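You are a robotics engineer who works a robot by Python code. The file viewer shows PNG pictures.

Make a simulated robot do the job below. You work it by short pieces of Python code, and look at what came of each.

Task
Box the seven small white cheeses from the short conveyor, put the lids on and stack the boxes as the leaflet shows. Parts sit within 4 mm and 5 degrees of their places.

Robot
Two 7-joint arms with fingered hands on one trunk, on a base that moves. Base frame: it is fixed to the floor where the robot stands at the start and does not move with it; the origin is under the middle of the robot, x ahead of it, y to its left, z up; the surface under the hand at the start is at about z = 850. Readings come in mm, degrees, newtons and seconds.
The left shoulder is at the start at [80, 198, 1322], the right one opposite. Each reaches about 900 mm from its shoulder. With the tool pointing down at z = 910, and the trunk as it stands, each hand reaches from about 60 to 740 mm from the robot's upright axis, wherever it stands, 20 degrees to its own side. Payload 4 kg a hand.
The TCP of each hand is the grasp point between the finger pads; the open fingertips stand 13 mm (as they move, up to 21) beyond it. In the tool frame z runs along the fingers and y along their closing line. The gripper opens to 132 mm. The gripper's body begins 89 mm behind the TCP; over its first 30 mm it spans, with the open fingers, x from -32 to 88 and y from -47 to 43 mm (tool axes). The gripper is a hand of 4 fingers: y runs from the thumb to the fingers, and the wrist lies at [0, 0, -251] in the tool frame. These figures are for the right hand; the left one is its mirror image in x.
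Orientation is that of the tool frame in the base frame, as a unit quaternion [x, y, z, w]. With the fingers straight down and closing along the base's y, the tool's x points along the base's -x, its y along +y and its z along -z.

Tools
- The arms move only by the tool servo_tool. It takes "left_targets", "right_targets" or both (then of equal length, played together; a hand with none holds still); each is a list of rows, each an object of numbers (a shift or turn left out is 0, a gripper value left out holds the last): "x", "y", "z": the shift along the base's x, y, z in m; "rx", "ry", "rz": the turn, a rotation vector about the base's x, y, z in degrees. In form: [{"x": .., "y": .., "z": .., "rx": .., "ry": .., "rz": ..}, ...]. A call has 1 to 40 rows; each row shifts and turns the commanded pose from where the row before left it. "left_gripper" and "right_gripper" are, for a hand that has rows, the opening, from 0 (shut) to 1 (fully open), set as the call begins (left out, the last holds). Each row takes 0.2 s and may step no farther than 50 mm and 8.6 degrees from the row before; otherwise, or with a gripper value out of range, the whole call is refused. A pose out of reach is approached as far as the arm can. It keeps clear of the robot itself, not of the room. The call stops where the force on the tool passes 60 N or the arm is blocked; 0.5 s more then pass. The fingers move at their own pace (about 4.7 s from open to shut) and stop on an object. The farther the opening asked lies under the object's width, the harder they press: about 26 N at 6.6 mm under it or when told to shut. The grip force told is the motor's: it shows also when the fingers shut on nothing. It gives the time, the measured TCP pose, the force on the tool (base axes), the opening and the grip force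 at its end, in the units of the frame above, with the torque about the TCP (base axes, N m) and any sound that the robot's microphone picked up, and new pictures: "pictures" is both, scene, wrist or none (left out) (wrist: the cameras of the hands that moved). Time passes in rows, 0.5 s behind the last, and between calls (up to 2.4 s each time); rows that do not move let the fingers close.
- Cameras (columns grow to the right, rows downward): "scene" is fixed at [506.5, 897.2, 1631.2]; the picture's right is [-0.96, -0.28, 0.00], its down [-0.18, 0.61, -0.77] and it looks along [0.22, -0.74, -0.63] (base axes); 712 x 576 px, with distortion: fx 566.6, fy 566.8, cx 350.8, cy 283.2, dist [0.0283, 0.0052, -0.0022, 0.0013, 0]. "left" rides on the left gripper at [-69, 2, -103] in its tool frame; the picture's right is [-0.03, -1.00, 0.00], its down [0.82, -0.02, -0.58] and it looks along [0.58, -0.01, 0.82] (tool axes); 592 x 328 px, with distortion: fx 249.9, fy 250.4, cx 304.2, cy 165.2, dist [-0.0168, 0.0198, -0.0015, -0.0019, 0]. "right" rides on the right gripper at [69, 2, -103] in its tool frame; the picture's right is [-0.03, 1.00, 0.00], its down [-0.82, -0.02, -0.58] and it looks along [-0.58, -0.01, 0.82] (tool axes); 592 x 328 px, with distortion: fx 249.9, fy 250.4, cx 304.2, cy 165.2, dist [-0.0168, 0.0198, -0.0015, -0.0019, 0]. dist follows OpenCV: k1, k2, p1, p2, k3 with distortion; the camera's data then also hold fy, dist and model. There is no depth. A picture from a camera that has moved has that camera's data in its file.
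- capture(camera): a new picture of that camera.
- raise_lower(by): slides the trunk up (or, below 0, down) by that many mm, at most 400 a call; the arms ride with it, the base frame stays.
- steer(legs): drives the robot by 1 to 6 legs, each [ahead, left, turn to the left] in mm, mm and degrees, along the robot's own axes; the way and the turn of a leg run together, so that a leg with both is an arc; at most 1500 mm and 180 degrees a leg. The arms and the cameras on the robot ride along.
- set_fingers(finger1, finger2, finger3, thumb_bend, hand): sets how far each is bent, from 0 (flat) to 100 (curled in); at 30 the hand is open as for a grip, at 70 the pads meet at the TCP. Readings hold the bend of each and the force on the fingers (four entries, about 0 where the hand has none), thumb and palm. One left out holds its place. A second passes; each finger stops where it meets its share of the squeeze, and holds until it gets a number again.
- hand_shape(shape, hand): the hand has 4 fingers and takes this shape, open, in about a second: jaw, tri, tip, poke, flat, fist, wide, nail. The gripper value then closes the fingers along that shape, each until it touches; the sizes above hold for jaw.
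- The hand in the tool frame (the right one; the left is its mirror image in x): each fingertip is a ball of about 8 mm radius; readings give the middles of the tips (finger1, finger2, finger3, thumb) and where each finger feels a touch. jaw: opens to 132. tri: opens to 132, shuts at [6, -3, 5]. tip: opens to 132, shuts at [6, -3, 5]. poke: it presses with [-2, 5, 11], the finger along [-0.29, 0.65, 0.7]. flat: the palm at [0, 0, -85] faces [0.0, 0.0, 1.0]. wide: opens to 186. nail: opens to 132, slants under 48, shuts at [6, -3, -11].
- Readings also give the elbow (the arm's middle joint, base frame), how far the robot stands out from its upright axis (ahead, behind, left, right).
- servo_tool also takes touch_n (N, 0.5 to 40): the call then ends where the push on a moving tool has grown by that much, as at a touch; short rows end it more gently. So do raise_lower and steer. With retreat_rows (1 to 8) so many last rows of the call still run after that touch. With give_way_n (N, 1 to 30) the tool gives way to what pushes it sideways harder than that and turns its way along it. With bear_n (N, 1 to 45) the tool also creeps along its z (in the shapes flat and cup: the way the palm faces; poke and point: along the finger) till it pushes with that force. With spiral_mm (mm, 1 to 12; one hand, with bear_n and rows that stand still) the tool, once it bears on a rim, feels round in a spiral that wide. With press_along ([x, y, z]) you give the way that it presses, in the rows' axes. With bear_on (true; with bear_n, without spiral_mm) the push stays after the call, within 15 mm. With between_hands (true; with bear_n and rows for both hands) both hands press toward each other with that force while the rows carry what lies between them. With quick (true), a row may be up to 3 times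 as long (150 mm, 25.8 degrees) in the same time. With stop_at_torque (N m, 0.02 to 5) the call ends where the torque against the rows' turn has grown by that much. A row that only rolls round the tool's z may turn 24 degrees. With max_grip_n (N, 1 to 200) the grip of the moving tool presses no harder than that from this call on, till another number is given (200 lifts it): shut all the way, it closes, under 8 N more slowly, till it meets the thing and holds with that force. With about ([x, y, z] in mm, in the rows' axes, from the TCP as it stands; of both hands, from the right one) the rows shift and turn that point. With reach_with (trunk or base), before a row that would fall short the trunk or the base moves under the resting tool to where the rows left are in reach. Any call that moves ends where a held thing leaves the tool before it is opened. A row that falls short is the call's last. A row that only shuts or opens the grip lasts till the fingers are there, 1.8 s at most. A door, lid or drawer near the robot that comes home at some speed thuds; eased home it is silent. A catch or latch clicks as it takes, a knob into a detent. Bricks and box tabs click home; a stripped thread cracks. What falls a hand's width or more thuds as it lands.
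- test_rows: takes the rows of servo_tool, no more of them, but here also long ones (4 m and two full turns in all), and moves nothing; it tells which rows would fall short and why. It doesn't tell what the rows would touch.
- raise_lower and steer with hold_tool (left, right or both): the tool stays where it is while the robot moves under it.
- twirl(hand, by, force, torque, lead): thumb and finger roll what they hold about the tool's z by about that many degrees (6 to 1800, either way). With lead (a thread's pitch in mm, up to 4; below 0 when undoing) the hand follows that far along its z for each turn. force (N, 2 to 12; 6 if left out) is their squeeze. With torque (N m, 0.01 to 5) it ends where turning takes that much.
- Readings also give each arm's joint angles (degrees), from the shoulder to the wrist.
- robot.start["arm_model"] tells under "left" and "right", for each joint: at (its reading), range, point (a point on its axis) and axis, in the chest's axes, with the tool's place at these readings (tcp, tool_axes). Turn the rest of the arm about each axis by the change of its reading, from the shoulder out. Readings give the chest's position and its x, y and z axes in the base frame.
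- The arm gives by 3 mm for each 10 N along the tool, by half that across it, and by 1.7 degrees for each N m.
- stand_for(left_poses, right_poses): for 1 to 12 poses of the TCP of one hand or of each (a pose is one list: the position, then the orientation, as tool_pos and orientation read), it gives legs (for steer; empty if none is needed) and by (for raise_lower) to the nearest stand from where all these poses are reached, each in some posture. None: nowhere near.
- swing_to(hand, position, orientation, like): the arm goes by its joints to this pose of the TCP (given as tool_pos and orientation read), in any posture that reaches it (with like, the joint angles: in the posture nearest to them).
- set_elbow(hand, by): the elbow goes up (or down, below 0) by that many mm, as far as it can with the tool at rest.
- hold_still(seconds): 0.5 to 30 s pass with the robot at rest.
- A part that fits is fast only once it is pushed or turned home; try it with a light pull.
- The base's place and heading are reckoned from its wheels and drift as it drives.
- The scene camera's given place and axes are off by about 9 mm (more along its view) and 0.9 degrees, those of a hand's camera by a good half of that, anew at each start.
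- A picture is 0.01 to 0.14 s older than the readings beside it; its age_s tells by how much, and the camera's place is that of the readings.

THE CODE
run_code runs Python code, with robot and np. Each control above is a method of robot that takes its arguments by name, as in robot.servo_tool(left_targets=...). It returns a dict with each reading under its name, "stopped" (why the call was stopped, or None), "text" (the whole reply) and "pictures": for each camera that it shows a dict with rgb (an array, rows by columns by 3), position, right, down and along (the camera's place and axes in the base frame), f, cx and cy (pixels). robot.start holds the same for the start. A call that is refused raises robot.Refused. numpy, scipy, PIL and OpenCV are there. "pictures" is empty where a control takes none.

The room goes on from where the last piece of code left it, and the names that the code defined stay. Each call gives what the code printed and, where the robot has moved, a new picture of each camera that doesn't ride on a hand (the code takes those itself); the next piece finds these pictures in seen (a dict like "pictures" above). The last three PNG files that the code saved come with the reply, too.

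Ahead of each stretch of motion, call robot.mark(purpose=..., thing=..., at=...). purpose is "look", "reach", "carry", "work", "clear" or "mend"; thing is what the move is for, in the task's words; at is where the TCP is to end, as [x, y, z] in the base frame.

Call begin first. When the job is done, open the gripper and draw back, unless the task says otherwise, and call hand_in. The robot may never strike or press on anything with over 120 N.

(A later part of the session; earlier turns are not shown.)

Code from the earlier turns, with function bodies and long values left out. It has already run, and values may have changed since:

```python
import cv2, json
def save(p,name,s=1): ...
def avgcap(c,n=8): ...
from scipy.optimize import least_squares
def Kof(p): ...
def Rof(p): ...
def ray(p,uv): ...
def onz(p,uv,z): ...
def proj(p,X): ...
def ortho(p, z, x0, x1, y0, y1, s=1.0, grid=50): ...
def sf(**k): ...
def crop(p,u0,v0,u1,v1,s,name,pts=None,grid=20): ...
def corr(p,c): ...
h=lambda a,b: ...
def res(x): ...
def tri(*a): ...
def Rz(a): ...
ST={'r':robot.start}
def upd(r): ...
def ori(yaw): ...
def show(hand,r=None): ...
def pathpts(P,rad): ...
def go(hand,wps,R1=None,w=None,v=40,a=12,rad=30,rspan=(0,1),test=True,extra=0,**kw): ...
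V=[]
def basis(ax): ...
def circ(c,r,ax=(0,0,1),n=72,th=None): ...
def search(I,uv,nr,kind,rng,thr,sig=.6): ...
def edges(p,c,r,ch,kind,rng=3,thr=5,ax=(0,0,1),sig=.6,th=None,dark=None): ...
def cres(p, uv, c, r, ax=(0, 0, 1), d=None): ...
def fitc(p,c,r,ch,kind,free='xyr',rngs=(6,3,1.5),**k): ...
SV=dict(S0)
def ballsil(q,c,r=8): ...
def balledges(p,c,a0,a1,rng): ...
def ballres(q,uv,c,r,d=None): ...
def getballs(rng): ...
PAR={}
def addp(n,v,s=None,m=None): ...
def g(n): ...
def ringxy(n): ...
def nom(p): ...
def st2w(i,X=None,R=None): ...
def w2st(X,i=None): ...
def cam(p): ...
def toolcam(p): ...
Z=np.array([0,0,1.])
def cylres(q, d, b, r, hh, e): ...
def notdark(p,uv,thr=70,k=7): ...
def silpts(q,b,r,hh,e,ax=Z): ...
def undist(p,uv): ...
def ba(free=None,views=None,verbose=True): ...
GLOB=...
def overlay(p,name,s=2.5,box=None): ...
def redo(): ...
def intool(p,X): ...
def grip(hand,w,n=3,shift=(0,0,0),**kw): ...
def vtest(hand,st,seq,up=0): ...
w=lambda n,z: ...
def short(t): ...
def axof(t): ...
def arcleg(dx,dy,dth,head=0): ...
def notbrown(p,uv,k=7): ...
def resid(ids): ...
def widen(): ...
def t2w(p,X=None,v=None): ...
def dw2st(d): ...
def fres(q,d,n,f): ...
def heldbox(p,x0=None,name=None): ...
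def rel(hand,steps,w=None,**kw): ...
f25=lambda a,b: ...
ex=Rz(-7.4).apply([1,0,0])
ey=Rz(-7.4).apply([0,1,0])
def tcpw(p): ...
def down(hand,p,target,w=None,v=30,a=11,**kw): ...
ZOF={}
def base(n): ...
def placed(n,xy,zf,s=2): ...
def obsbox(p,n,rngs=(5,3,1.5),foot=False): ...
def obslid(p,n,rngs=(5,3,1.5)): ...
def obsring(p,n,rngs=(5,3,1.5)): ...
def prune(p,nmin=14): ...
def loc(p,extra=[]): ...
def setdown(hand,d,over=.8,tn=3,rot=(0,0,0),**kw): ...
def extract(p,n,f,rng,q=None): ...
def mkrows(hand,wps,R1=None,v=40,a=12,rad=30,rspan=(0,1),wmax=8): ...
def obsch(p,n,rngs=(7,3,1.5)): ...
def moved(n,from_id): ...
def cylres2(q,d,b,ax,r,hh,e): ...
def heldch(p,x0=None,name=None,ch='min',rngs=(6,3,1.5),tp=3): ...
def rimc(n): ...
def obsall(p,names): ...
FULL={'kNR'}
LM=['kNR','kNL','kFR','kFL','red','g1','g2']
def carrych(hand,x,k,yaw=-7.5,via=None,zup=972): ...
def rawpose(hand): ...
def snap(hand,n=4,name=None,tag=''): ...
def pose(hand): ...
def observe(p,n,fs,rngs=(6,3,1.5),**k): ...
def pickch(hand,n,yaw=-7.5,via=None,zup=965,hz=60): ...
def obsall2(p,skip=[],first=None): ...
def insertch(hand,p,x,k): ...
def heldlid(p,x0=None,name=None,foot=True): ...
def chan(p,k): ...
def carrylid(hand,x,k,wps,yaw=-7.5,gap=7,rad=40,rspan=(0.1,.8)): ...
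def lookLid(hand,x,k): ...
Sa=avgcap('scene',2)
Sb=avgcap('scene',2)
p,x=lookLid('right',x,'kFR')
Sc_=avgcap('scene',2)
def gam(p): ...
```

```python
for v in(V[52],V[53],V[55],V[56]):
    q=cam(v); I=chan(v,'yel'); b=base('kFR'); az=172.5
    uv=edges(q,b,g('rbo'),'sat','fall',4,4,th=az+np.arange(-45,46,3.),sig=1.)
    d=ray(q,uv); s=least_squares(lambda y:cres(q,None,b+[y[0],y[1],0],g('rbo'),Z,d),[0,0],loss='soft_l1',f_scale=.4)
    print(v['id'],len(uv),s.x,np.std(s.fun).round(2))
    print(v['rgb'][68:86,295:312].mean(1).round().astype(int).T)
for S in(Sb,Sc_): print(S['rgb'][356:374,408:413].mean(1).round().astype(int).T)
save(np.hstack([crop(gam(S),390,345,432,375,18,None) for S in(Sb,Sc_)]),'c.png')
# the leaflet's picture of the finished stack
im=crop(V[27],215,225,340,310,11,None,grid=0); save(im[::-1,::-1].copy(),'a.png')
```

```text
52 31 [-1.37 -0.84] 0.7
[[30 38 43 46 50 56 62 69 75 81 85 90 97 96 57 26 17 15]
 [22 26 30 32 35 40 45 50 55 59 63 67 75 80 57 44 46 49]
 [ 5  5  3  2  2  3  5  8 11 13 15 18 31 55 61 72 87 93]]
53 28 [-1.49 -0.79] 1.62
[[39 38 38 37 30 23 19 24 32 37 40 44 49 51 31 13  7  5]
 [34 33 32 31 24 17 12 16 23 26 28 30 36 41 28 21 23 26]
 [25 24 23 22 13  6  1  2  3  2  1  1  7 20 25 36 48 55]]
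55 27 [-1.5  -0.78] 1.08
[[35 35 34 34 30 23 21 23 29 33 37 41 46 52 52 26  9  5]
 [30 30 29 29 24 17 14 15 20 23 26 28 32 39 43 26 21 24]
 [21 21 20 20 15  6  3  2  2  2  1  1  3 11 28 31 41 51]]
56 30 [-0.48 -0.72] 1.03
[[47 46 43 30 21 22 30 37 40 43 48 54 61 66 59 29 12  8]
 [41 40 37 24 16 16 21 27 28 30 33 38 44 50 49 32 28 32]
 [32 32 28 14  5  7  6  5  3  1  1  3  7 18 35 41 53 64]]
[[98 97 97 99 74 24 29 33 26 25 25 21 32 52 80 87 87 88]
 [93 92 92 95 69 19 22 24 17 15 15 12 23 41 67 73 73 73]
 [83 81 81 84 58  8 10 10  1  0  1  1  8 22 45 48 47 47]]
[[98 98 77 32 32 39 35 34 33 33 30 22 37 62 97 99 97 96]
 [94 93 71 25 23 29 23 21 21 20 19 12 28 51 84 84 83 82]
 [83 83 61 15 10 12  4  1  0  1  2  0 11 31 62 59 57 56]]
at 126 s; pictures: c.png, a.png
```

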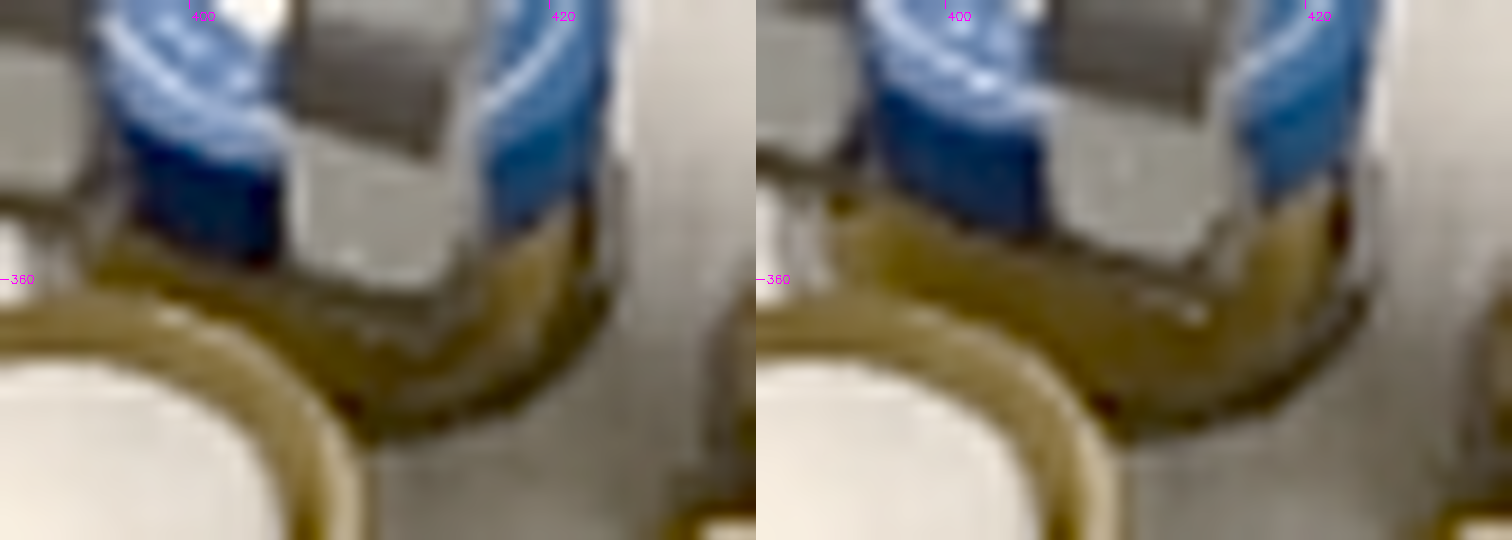

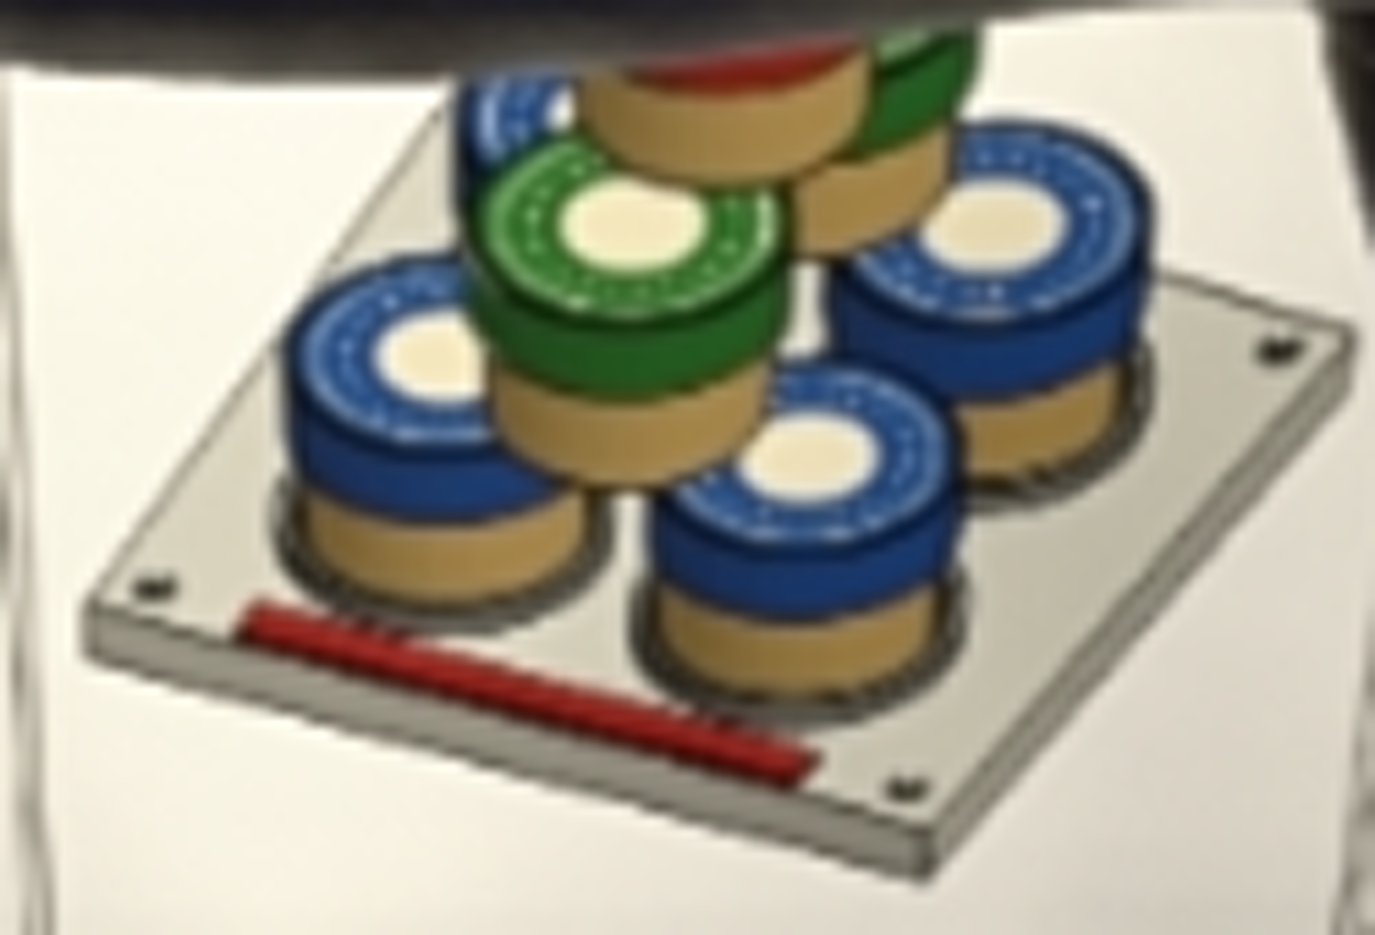

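```python
nrm=ex*np.cos(np.radians(30))-Z*np.sin(np.radians(30)); upv=ex*np.sin(np.radians(30))+Z*np.cos(np.radians(30))
qs=cam(SV); LB=onz(qs,h(440,778),922); print(LB)
def leafrect(p,u0,u1,v0,v1,s):
    U,Vv=np.meshgrid(np.arange(u0,u1,1/s),np.arange(v1,v0,-1/s)); P=LB-U.ravel()[:,None]*ey+Vv.ravel()[:,None]*upv
    uv=proj(cam(p),P); return cv2.remap(p['rgb'],uv[:,0].reshape(U.shape).astype(np.float32),uv[:,1].reshape(U.shape).astype(np.float32),cv2.INTER_CUBIC)
A=leafrect(V[27],200,320,0,105,10); B_=leafrect(SV,200,320,0,105,10)
crop(A,0,0,1200,1050,1,'a.png',grid=100); crop(B_,0,0,1200,1050,1,'b.png',grid=100)
q=cam(V[30]); 
for uv in[(549,69),(1259,53),(636,538)]:
    X=onz(q,f25(*uv),g('zp'))-np.r_[PAR['plate'][:2],0]; print(X@ex,X@ey)
for uv in[(589,112),(1209,98)]:
    X=onz(q,f25(*uv),g('zp')+2)-np.r_[PAR['plate'][:2],0]; print('bolt',X@ex,X@ey)
```

```text
[864.4  357.56 922.  ]
-84.56386281226455 -88.67122768121202
-84.62268896031273 88.30999446949093
83.70177675980956 -89.64409712417319
bolt -74.9720267963265 -79.97341152804178
bolt -75.29972194792988 78.80101933998337
at 126 s; pictures: a.png, b.png
```

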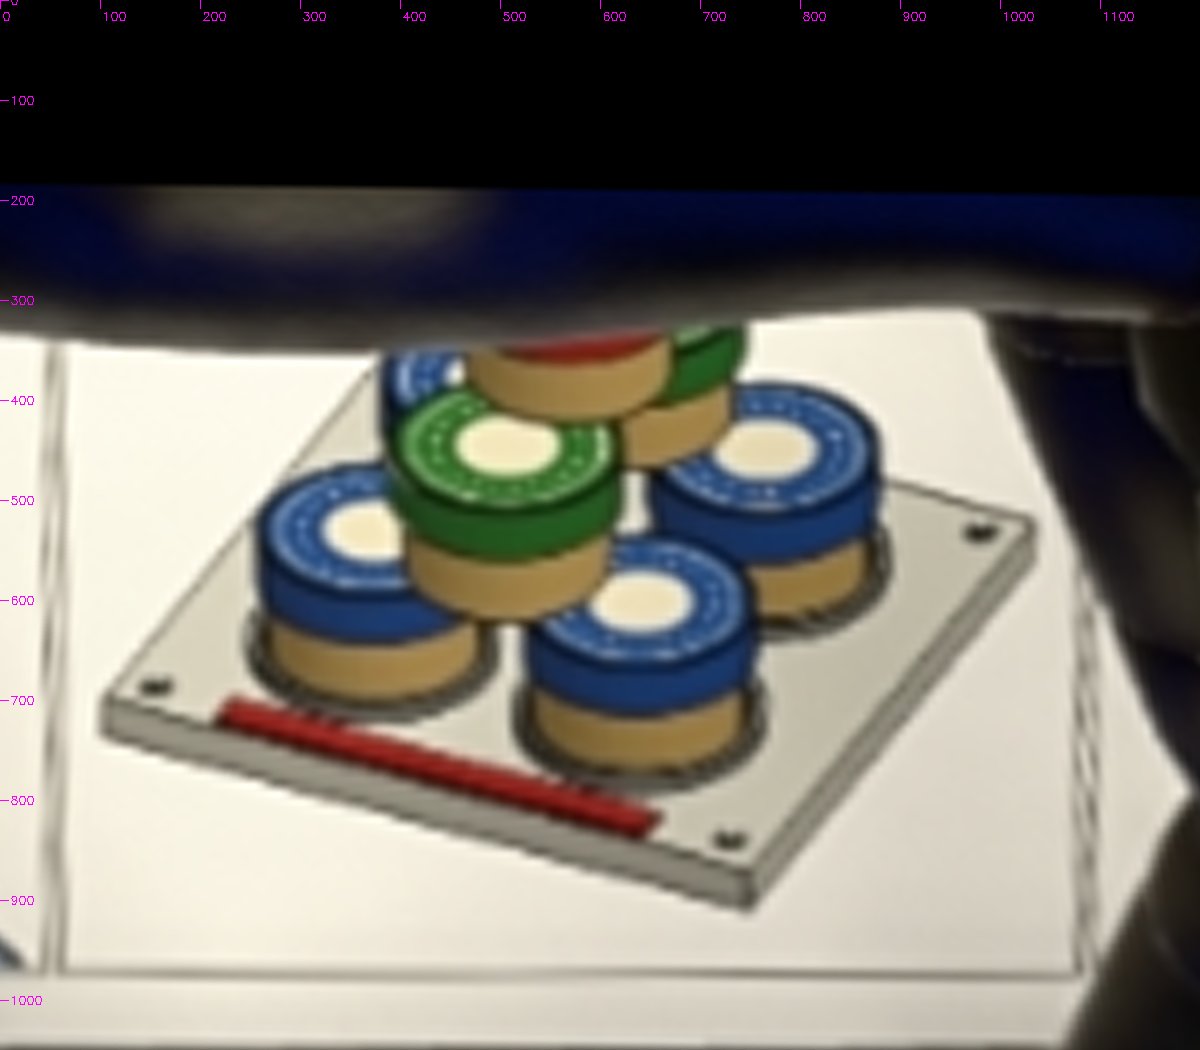

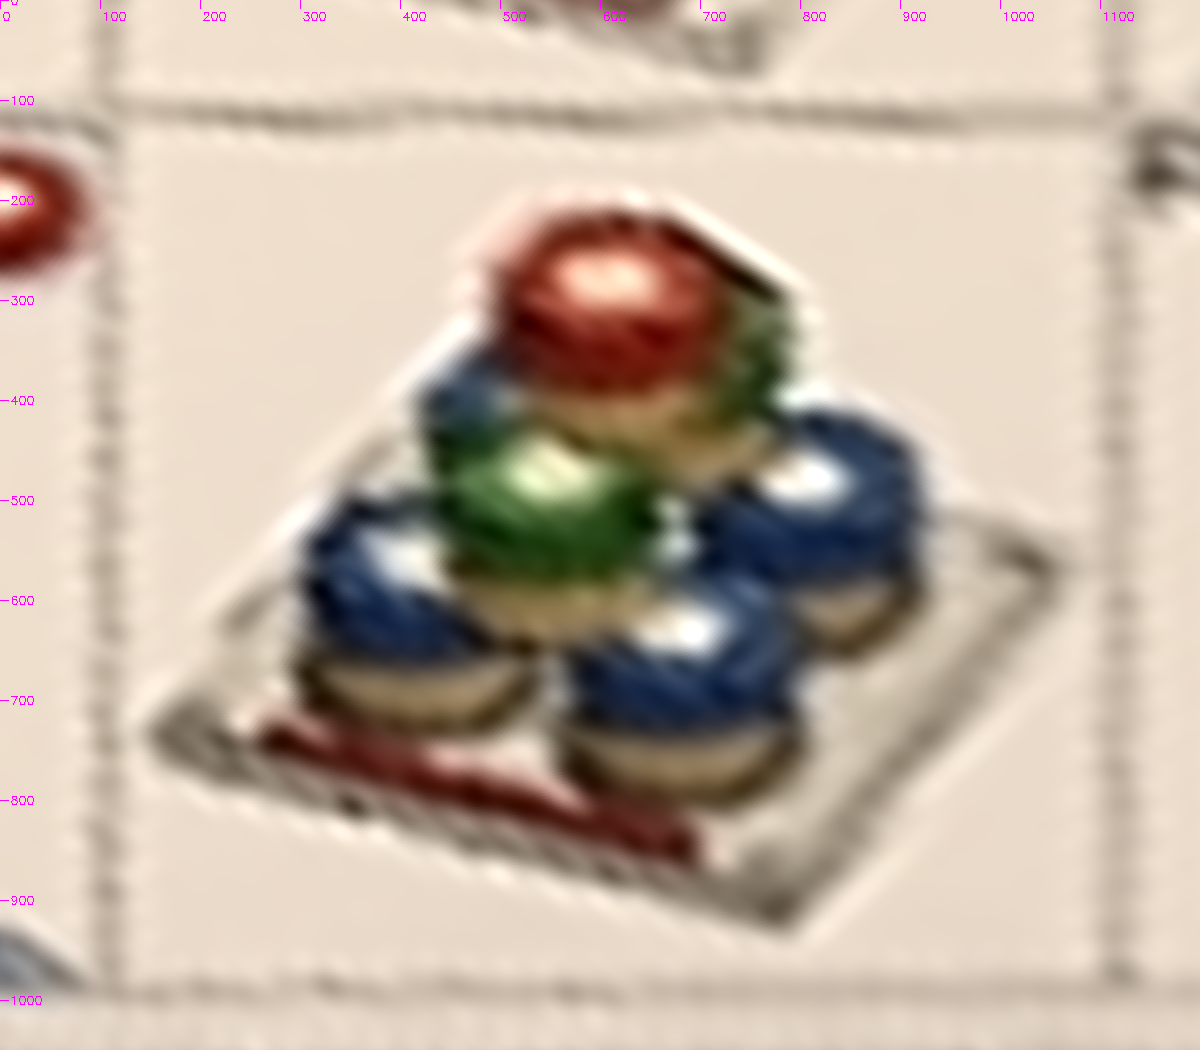

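```python
robot.mark(purpose='work',thing='blue lid',at=list((pose('right')[0]-Z*4).round()))
rel('right',[(0,.3,-2.5),(0,0,-2),(0,0,-1.5),(0,0,-1.5)],touch_n=6,max_grip_n=3.5)
p,x=lookLid('right',x,'kFR'); e=rimc('kFR')-t2w(p,x[:3]); assert e[2]>10.8
robot.mark(purpose='clear',thing='blue lid',at=list(pose('right')[0].round()))
rel('right',[(0,0,.5),(0,0,0)],w=54)
addp('ov',11.6,1); GLOB.append('ov')
def lidded(p,k,l):
    FULL.discard(k); LM.remove(k); placed(l,base(k)[:2],(lambda f:(lambda:f()+g('hb')-g('ov')))(ZOF[k]))
    obsall2(p); obslid(p,l); loc(p,[l]); LM.append(l); print('lid at',base(l)-base(k)); resid([p['id']])
p=snap('right',4,None,'lid released'); lidded(p,'kFR','lFR'); overlay(p,'c.png')
```

```text
t 127.1 stop stopped in row 4 (right hand): the force on the tool changed by as much as was asked; the commanded pose now lies on the row's line, as far along as the tool got | pos [591.2, 147.3, 896.5] rot [-7.45 -0.01  0.23] F [0.3, 1.0, 1.1] w 45.1 gf 3.4 ff [3.5, 4.0, 3.6, 0.0, 3.7, 0.1] chest [283.8, 54.4, 1411.5]
    right_touch: [[15.5, 25.1, 4.8], [-15.2, 25.6, 5.3], [-14.8, -25.6, 4.9], [15.3, -23.9, 4.3]]
    right joints allow a turn about the tool's z of: [70.0, -280.0]
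    stopped in row 4 (right hand): the force on the tool changed by as much as was asked; the commanded pose now lies on the row's line, as far along as the tool got
view 57 lid low
held lid [-0.82  0.21 13.15  0.41  0.29] n [72, 72, 21] rms 0.12
  no 57 g2 lout 8
cost 14.9 prior 1.1
cost 24.6 prior 2.1
  v57 [ 0.96  0.69  0.12 -0.04 -0.01 -0.05] +- [0.06 0.08 0.1  0.04 0.07 0.03]
(57, 'red', 'lout') 23 m 0.23 s 0.13
(57, 'red', 'l1') 24 m -0.03 s 0.03
(57, 'kNR', 'rimin') 15 m 0.19 s 0.24
(57, 'kFL', 'rimin') 23 m 0.37 s 0.26
(57, 'kNL', 'rimin') 18 m 0.24 s 0.22
to go [-0.55 -0.47 11.43] [ 0.42  0.23 57.3 ]
t 128.2 stop None | pos [591.1, 146.9, 896.0] rot [-7.45 -0.01  0.11] F [0.1, 0.0, -0.8] w 53.9 gf 0.0 ff [0.1, 0.1, 0.1, 0.0, 0.1, 0.0] chest [283.7, 54.3, 1411.5]
    right joints allow a turn about the tool's z of: [70.0, -280.0]
view 58 lid released
cost 15.0 prior 0.9
cost 23.3 prior 1.3
  v58 [ 0.93  0.19  0.08 -0.03 -0.02 -0.04] +- [0.05 0.07 0.1  0.04 0.07 0.03]
cost 27.3 prior 1.5
  v58 [ 0.91  0.17  0.14 -0.02 -0.04 -0.04] +- [0.05 0.07 0.07 0.04 0.06 0.03]
  lFR [592.27 147.97] +- [0.06 0.08]
lid at [ 0.54 -0.29 22.01]
(58, 'red', 'lout') 23 m 0.22 s 0.14
(58, 'red', 'l1') 25 m -0.04 s 0.04
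(58, 'kNR', 'rimin') 18 m 0.15 s 0.24
(58, 'kFL', 'rimin') 21 m 0.40 s 0.23
(58, 'kNL', 'rimin') 23 m 0.21 s 0.16
(58, 'lFR', 'lout') 24 m -0.16 s 0.12
(58, 'lFR', 'l1') 72 m -0.02 s 0.06
at 128 s; pictures: scene, b.png, a.png, c.png
```

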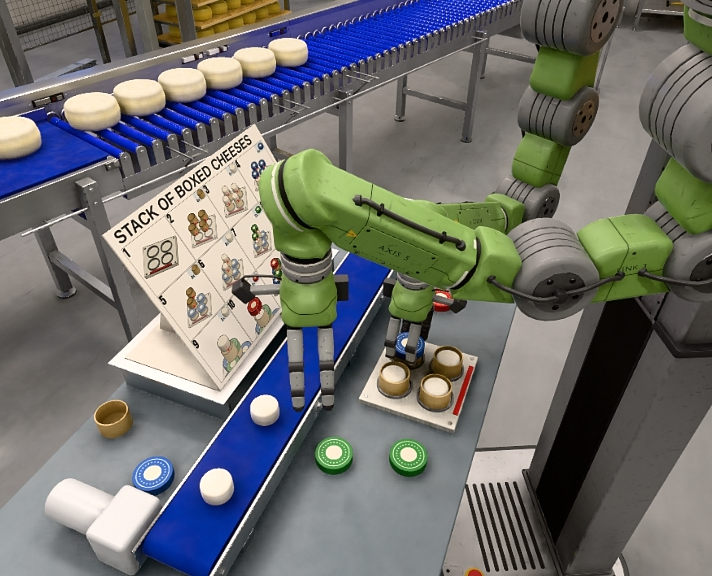

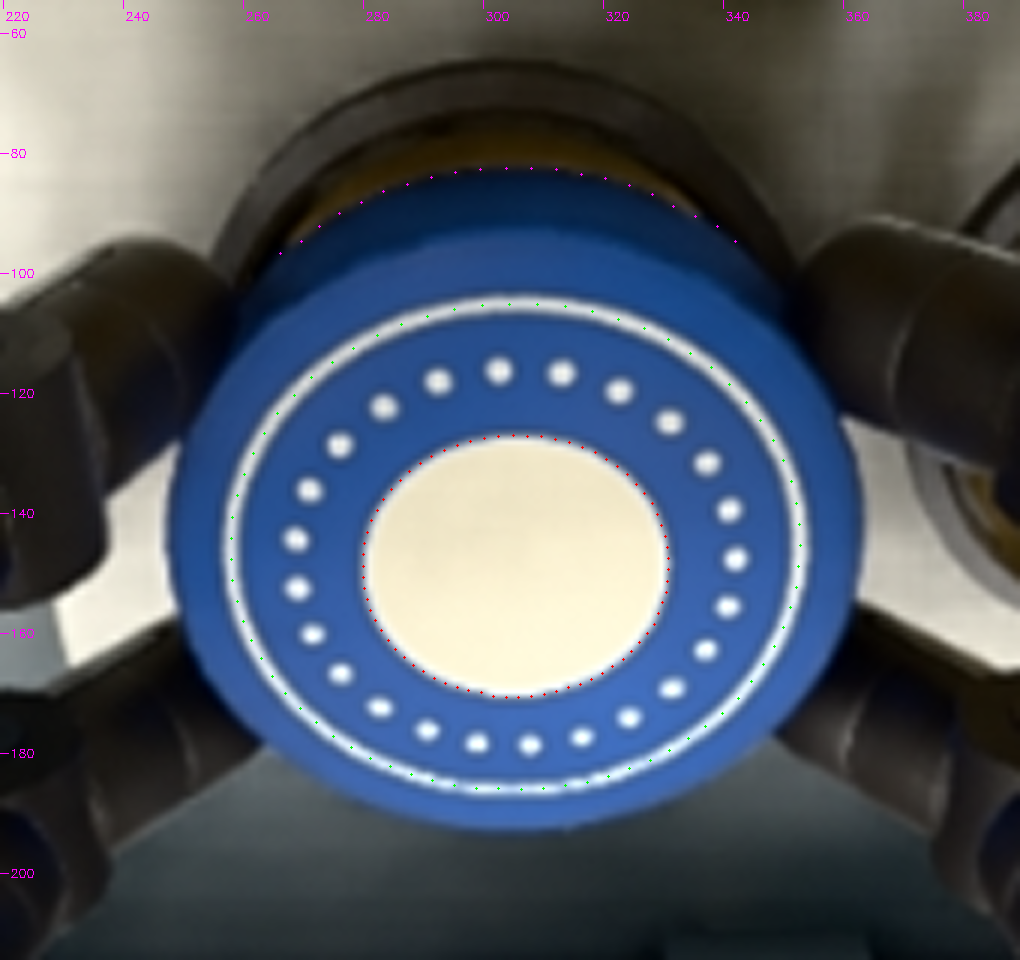

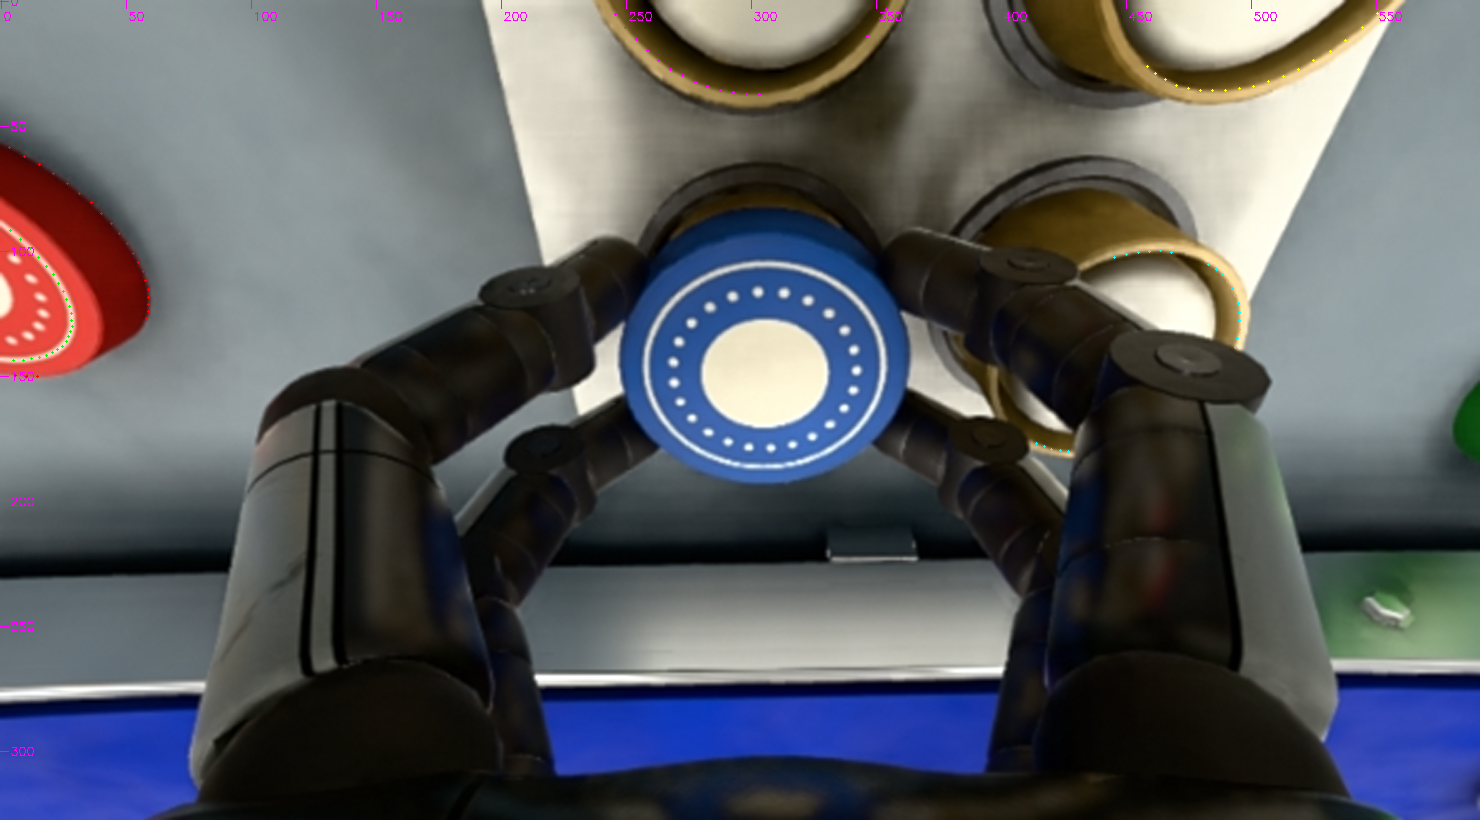

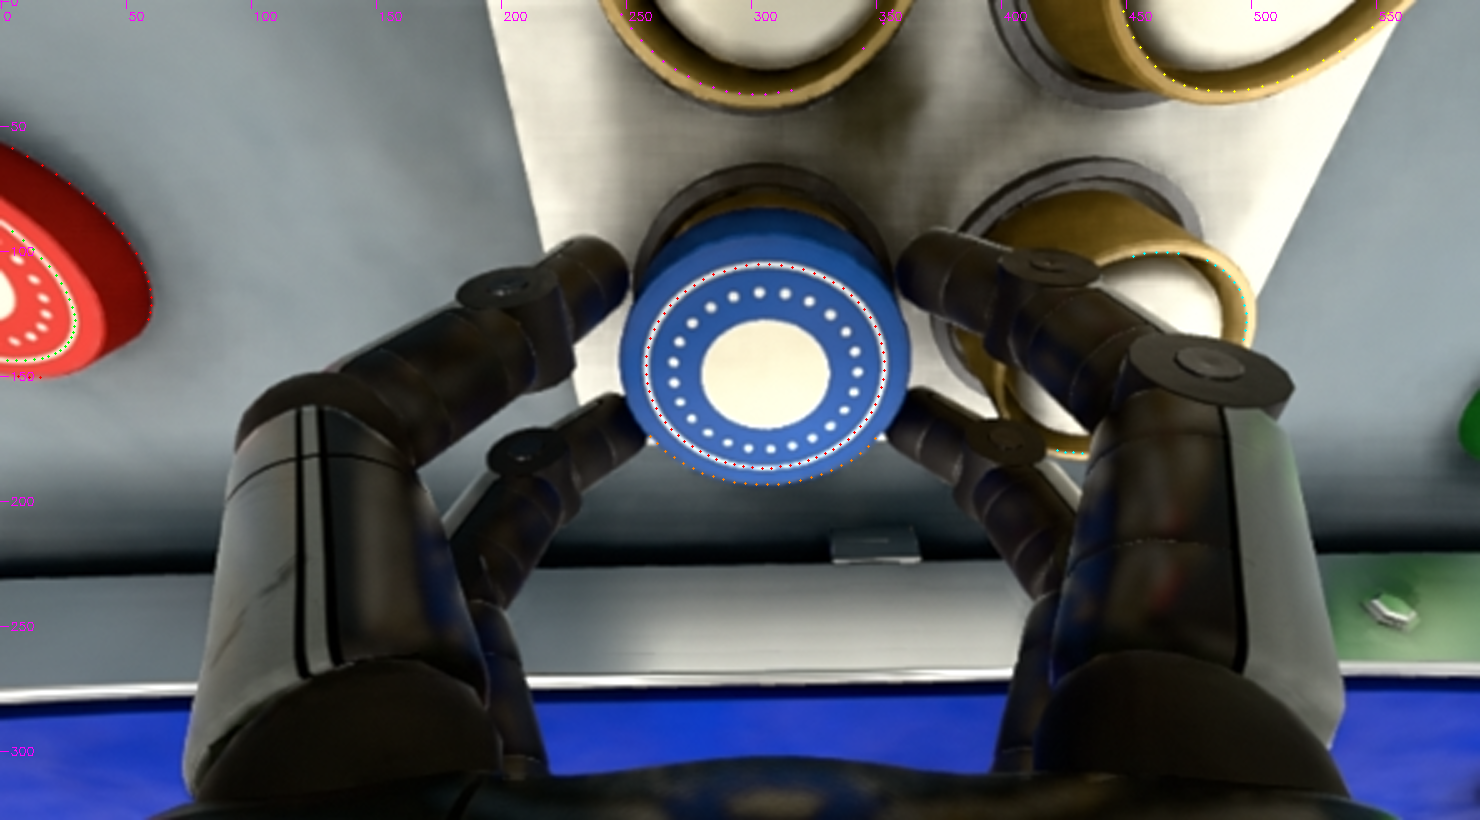

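```python
def overlid(hand,n,wps,yaw,rspan=(.05,.75),others=[],hz=40,thing='lid',w=62):
    b=w2st(base(n)); robot.mark(purpose='reach',thing=thing,at=list((b+Z*15).round()))
    go(hand,wps+[b+Z*hz],ori(yaw),w=w,rad=40,v=45,a=(13,7),rspan=rspan)
    p=snap(hand,4,None,'over '+n); obslid(p,n,(8,3,1.5)); obsall(p,others); loc(p); d=base(n)-tcpw(p); print('over',d); overlay(p,'c.png')
    assert np.hypot(*d[:2])<7; return p
def takelid(hand,p,n,others=[]):
    d=dw2st(base(n)+Z*15.3-tcpw(p))
    rel(hand,[(d[0]*.8,d[1]*.8,d[2]*.4),(0,0,d[2]*.33),(0,0,d[2]*.2),(0,0,d[2]*.07)])
    p=snap(hand,4,None,'around '+n); obslid(p,n,(8,3,1.5)); obsall(p,others); loc(p); d=dw2st(base(n)+Z*15.0-tcpw(p)); print('corr',d); overlay(p,'c.png')
    assert np.linalg.norm(d)<4
    grip(hand,0,4,d*.75,max_grip_n=3.5)
    p=snap(hand,4,None,n+' held'); x=heldlid(p,None,'b.png')
    if n in LM: LM.remove(n)
    assert min(np.array(ST['r'][hand+'_finger forces'])[[0,1,2,4]])>.4 and x[2]<16.8
    return x
p0,_=pose('right'); b=w2st(base('bl2'))
p=overlid('right','bl2',[[p0[0],p0[1],962],[745,-70,972],b+Z*115],-7.5,thing='blue lid')
x=takelid('right',p,'bl2')
p0,_=pose('right')
p,x=carrylid('right',x,'kNR',[[p0[0],p0[1],975],[745,-70,975]])
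```

```text
t 133.0 stop None | pos [800.3, -285.9, 888.5] rot [-7.45 -0.01  0.23] F [0.0, -0.1, -0.2] w 62.1 gf 0.2 ff [0.1, 0.0, 0.1, 0.0, 0.0, 0.0] chest [284.2, 53.7, 1411.5]
    right joints allow a turn about the tool's z of: [140.0, -210.0]
view 59 over bl2
cost 20.7 prior 0.2
  v59 [-0.08 -0.25 -0.12  0.   -0.02 -0.  ] +- [0.08 0.05 0.14 0.08 0.08 0.08]
over [  0.6   -0.64 -38.79]
t 134.3 stop None | pos [802.9, -286.3, 867.2] rot [-7.45  0.1   0.24] F [-0.6, 1.0, 0.1] w 62.1 gf 0.0 ff [0.0, 0.0, 0.0, 0.0, 0.0, 0.0] chest [284.3, 53.6, 1411.5]
    right joints allow a turn about the tool's z of: [140.0, -210.0]
view 60 around bl2
cost 24.2 prior 0.9
  v60 [-0.03  0.61 -0.68  0.   -0.02 -0.  ] +- [0.09 0.04 0.12 0.08 0.08 0.08]
corr [-1.71  0.01 -1.81]
t 135.6 stop None | pos [799.9, -286.4, 865.5] rot [-7.45 -0.01  0.23] F [0.3, 0.0, -0.7] w 43.1 gf 3.9 ff [2.7, 3.1, 2.2, 0.1, 3.4, 0.1] chest [284.2, 53.7, 1411.5]
    left_mean force: [0.09, -0.03, 0.16]
    right_mean force: [-0.09, 0.02, -0.1]
    right_touch: [[15.3, 25.4, 5.0], [-14.9, 26.7, 4.7], [-15.4, -24.0, 6.1], [14.7, -23.4, 6.0]]
    right joints allow a turn about the tool's z of: [140.0, -210.0]
   tips [[17.8, 31.1, 4.5], [-17.3, 31.1, 4.7], [-17.3, -29.6, 5.9], [18.6, -29.4, 6.0]]
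view 61 bl2 held
held lid [-0.16  0.94 15.36  0.39  0.48] n [72, 72, 21] rms 0.11
t 141.1 stop None | pos [517.3, 158.5, 917.9] rot [-7.57  0.25 -0.33] F [0.1, 0.2, 0.2] w 43.1 gf 3.4 ff [3.2, 3.1, 2.5, 0.1, 3.5, 0.1] chest [285.3, 54.5, 1411.9]
    left_mean force: [-0.13, 0.29, -0.08]
    right_mean force: [0.26, -0.07, -0.34]
    right_touch: [[15.0, 26.2, 5.7], [-14.4, 26.0, 4.9], [-15.0, -24.3, 7.1], [14.0, -23.0, 4.8]]
    right joints allow a turn about the tool's z of: [60.0, -300.0]
view 62 lid low
held lid [-0.17  0.84 15.35  0.48  0.53] n [72, 72, 21] rms 0.12
cost 26.4 prior 3.6
cost 31.9 prior 3.7
  v62 [ 1.2   0.1  -0.56  0.11  0.01 -0.02] +- [0.06 0.06 0.07 0.02 0.04 0.02]
(62, 'red', 'lout') 41 m -0.04 s 0.16
(62, 'red', 'l1') 56 m -0.02 s 0.06
(62, 'g1', 'lout') 23 m 0.07 s 0.17
(62, 'g1', 'l1') 31 m 0.02 s 0.05
(62, 'g2', 'lout') 43 m 0.00 s 0.14
(62, 'g2', 'l1') 55 m 0.02 s 0.05
(62, 'lFR', 'lout') 20 m -0.03 s 0.16
(62, 'lFR', 'l1') 72 m -0.02 s 0.07
(62, 'kFL', 'rimin') 22 m -0.13 s 0.30
(62, 'kNL', 'rimin') 30 m 0.28 s 0.12
to go [ 0.01 -1.37 -7.02] [ 0.79  0.67 57.29]
at 141 s; pictures: scene, c.png, b.png, a.png
```

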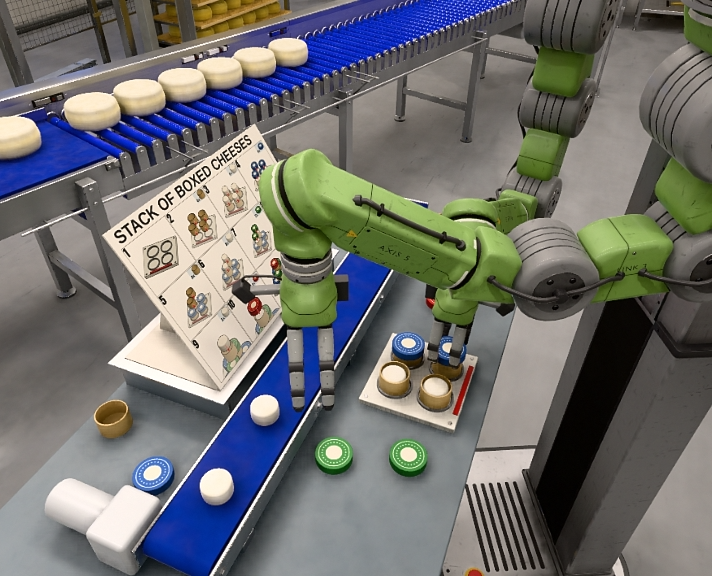

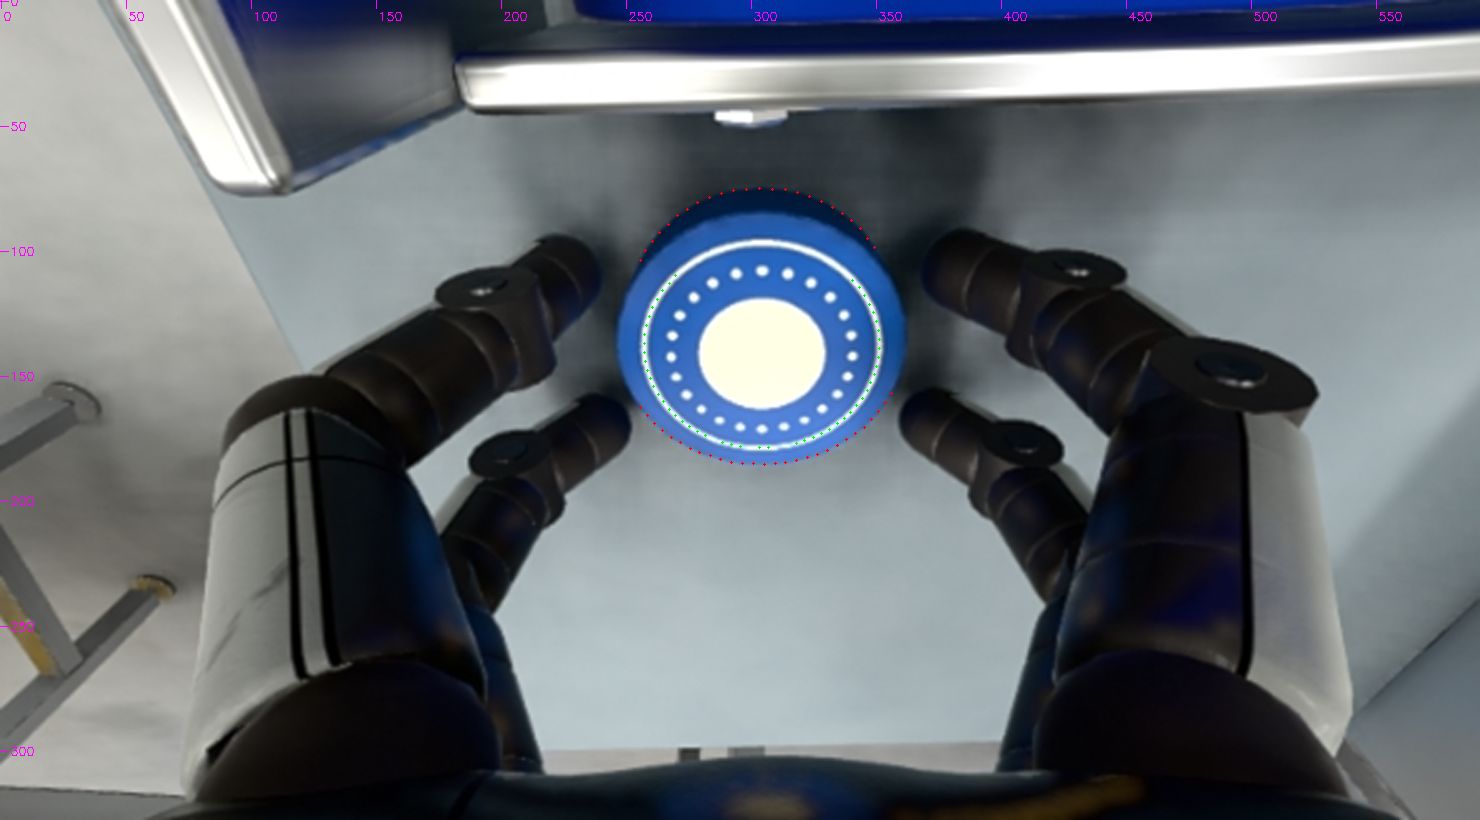

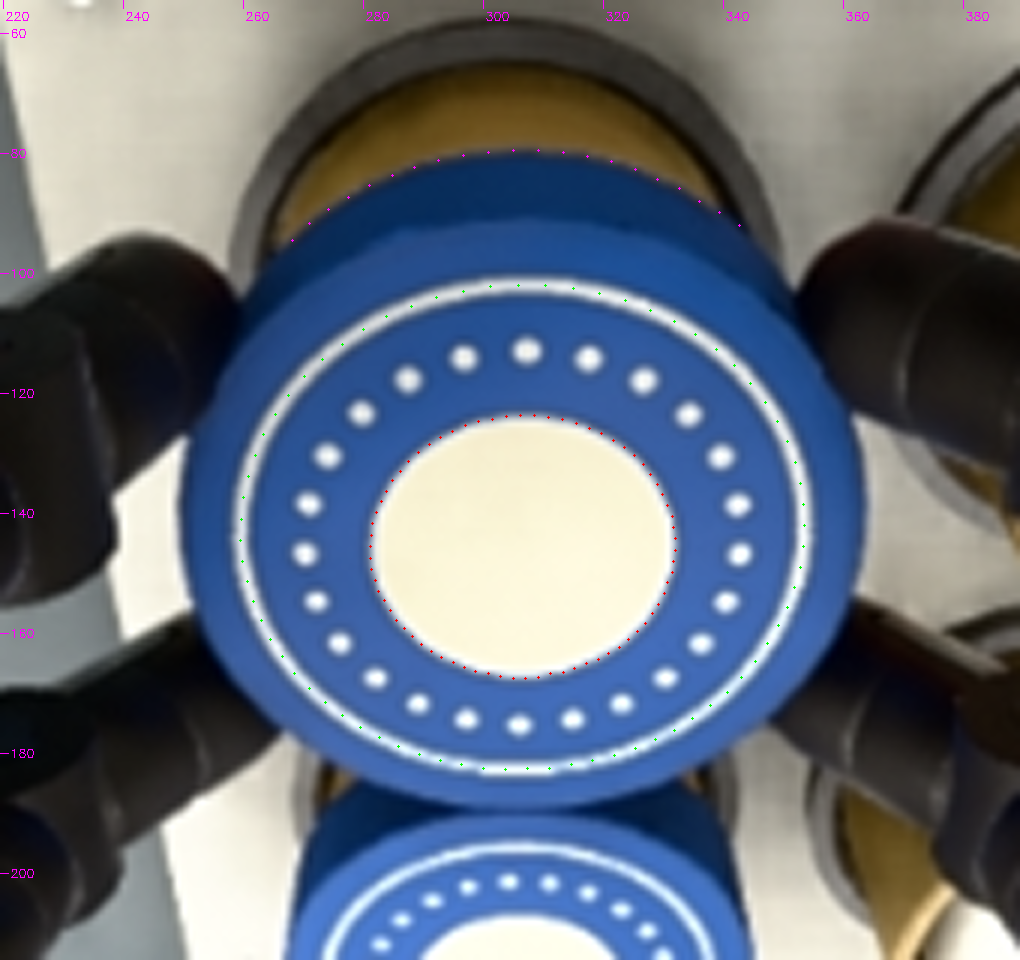

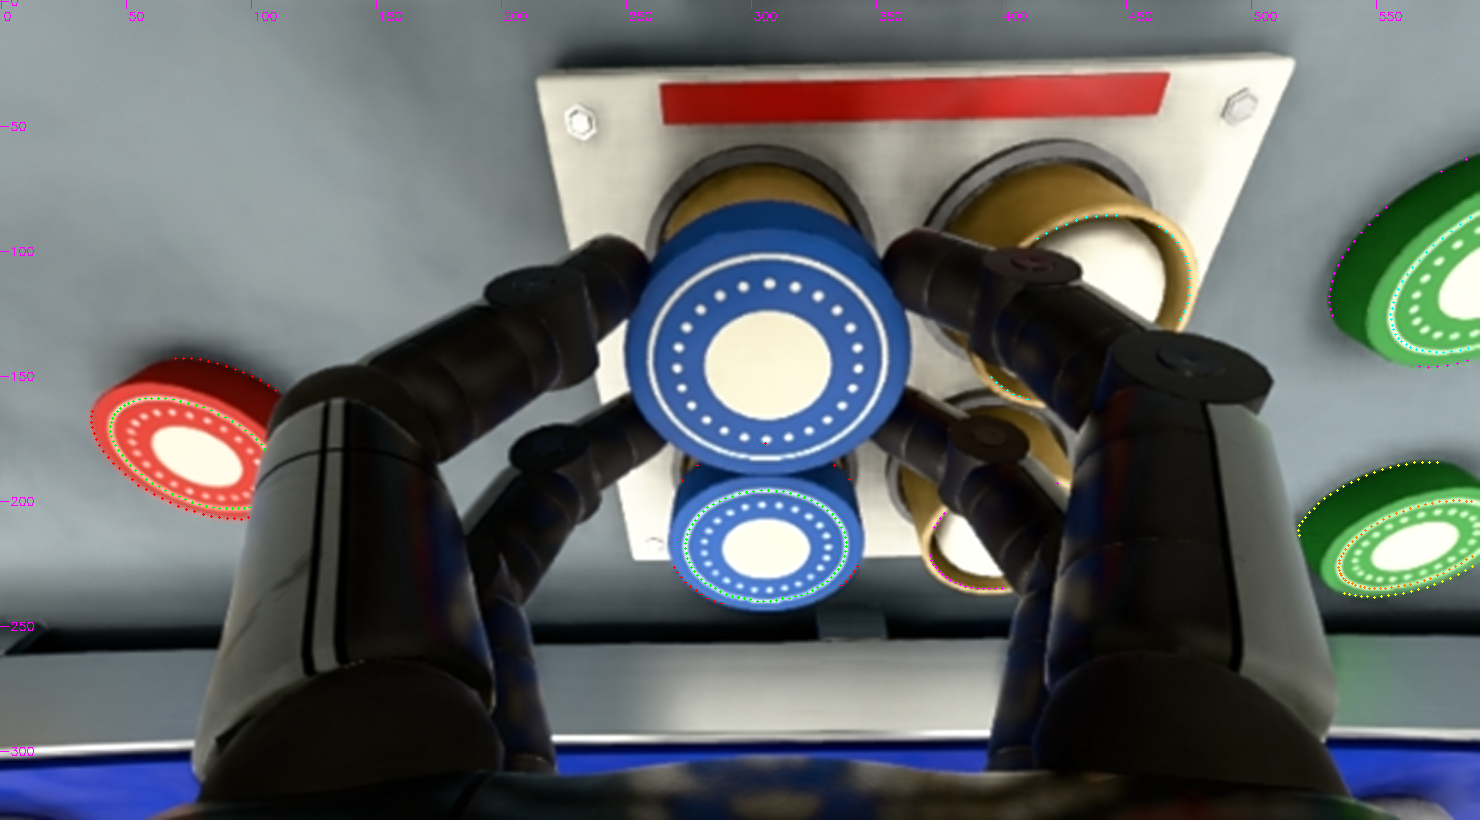

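```python
def lookLid(hand,x,k,res=False):
    p=snap(hand,4,None,'lid low'); x=heldlid(p,x,'b.png'); obsall2(p,[k])
    if res: resid([p['id']])
    print('to go',rimc(k)-t2w(p,x[:3]),t2w(p,v=axof(x[3:]))*57.3); overlay(p,'a.png'); return p,x
def putlid(hand,p,x,k,l,wopen=54):
    d=dw2st(rimc(k)-t2w(p,x[:3])); a=t2w(p,v=axof(x[3:])); rot=np.degrees(np.cross(a,Z))*.7
    if np.linalg.norm(rot)<.5: rot*=0
    for it in range(2):
        if np.hypot(*d[:2])>(.7 if it==0 else 1.0):
            dz=min(0,d[2]+(2.5 if it==0 else 1.2))
            rel(hand,[(d[0]*.85,d[1]*.85,dz*.6)+tuple(rot),(0,0,dz*.4)]); rot=rot*0
            p,x=lookLid(hand,x,k); d=dw2st(rimc(k)-t2w(p,x[:3]))
    assert np.hypot(*d[:2])<1.2
    H=-d[2]+11.5+3
    rel(hand,[(d[0]*.6,d[1]*.6,-H*.16)+tuple(rot)]+[(0,0,-H*f) for f in(.22,.22,.18,.13,.09)],touch_n=6)
    p,x=lookLid(hand,x,k); e=rimc(k)-t2w(p,x[:3]); a=t2w(p,v=axof(x[3:]))*57.3
    assert e[2]>10.3 and np.hypot(*a[:2])<2
    robot.mark(purpose='clear',thing='lid',at=list(pose(hand)[0].round()))
    rel(hand,[(0,0,.5),(0,0,0)],w=wopen)
    p=snap(hand,4,None,'lid released'); lidded(p,k,l); x=heldlid(p,x); print('seat',rimc(k)-t2w(p,x[:3]),t2w(p,v=axof(x[3:]))*57.3); overlay(p,'c.png'); return p
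p=putlid('right',p,x,'kNR','lNR')
```

```text
t 141.7 stop None | pos [517.0, 155.3, 913.1] rot [-7.57 -0.49  0.43] F [-0.4, -0.4, 0.4] w 43.1 gf 3.0 ff [3.1, 3.1, 2.6, 0.0, 3.5, 0.1] chest [285.3, 54.3, 1411.9]
    right_touch: [[15.5, 25.4, 5.0], [-14.9, 26.7, 4.1], [-15.3, -24.1, 6.5], [15.2, -24.0, 5.0]]
    right joints allow a turn about the tool's z of: [60.0, -300.0]
view 63 lid low
held lid [-0.18  0.84 15.35  0.46  0.51] n [72, 72, 21] rms 0.12
cost 26.2 prior 3.2
cost 31.4 prior 3.1
  v63 [ 0.96  0.94  1.04 -0.03  0.02 -0.01] +- [0.06 0.06 0.07 0.02 0.04 0.02]
to go [-0.04  0.35 -2.48] [ 0.26  0.01 57.3 ]
t 143.6 stop stopped in row 6 (right hand): the force on the tool changed by as much as was asked; the commanded pose now lies on the row's line, as far along as the tool got | pos [517.6, 155.4, 899.7] rot [-7.56 -0.5   0.54] F [-0.4, -0.5, 2.7] w 43.1 gf 3.2 ff [3.4, 3.3, 3.0, 0.0, 3.8, 0.0] chest [285.3, 54.5, 1411.9]
    right_touch: [[15.0, 25.7, 4.9], [-15.0, 25.7, 4.6], [-14.7, -24.2, 4.7], [14.6, -23.4, 4.2]]
    right joints allow a turn about the tool's z of: [60.0, -300.0]
    stopped in row 6 (right hand): the force on the tool changed by as much as was asked; the commanded pose now lies on the row's line, as far along as the tool got
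view 64 lid low
held lid [-0.11  0.7  14.89  0.52  0.7 ] n [72, 72, 21] rms 0.12
cost 24.4 prior 2.3
cost 30.0 prior 2.4
  v64 [ 0.68  0.61 -0.97 -0.04  0.04  0.02] +- [0.05 0.06 0.07 0.02 0.04 0.02]
to go [-0.42  1.01 11.43] [ 0.46  0.01 57.3 ]
t 145.0 stop None | pos [518.4, 155.2, 899.2] rot [-7.57 -0.49  0.43] F [0.2, 0.4, -0.7] w 54.2 gf 0.0 ff [0.0, 0.1, 0.1, 0.0, 0.0, 0.1] chest [285.3, 54.4, 1411.9]
    right joints allow a turn about the tool's z of: [60.0, -300.0]
view 65 lid released
cost 22.9 prior 0.8
cost 28.6 prior 0.7
  v65 [ 0.22  0.3  -0.45 -0.04  0.03  0.01] +- [0.06 0.06 0.08 0.02 0.05 0.02]
cost 35.7 prior 1.9
  v65 [ 0.19  0.29 -0.39 -0.03  0.05  0.01] +- [0.06 0.06 0.07 0.02 0.04 0.02]
  lNR [518.21 155.54] +- [0.06 0.07]
lid at [ 0.52 -1.99 22.01]
(65, 'red', 'lout') 38 m -0.06 s 0.16
(65, 'red', 'l1') 56 m -0.02 s 0.07
(65, 'g1', 'lout') 15 m 0.20 s 0.06
(65, 'g2', 'lout') 36 m -0.01 s 0.10
(65, 'g2', 'l1') 39 m 0.03 s 0.05
(65, 'lFR', 'lout') 16 m -0.05 s 0.16
(65, 'lFR', 'l1') 72 m 0.00 s 0.08
(65, 'kFL', 'rimin') 21 m -0.15 s 0.26
(65, 'kNL', 'rimin') 28 m 0.33 s 0.15
(65, 'lNR', 'lout') 22 m -0.25 s 0.27
(65, 'lNR', 'l1') 72 m -0.04 s 0.05
held lid [-0.07  0.43 15.27  0.49  0.75] n [72, 72, 21] rms 0.12
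seat [-0.25  1.99 11.36] [ 0.49  0.01 57.3 ]
at 145 s; pictures: scene, b.png, a.png, c.png
```

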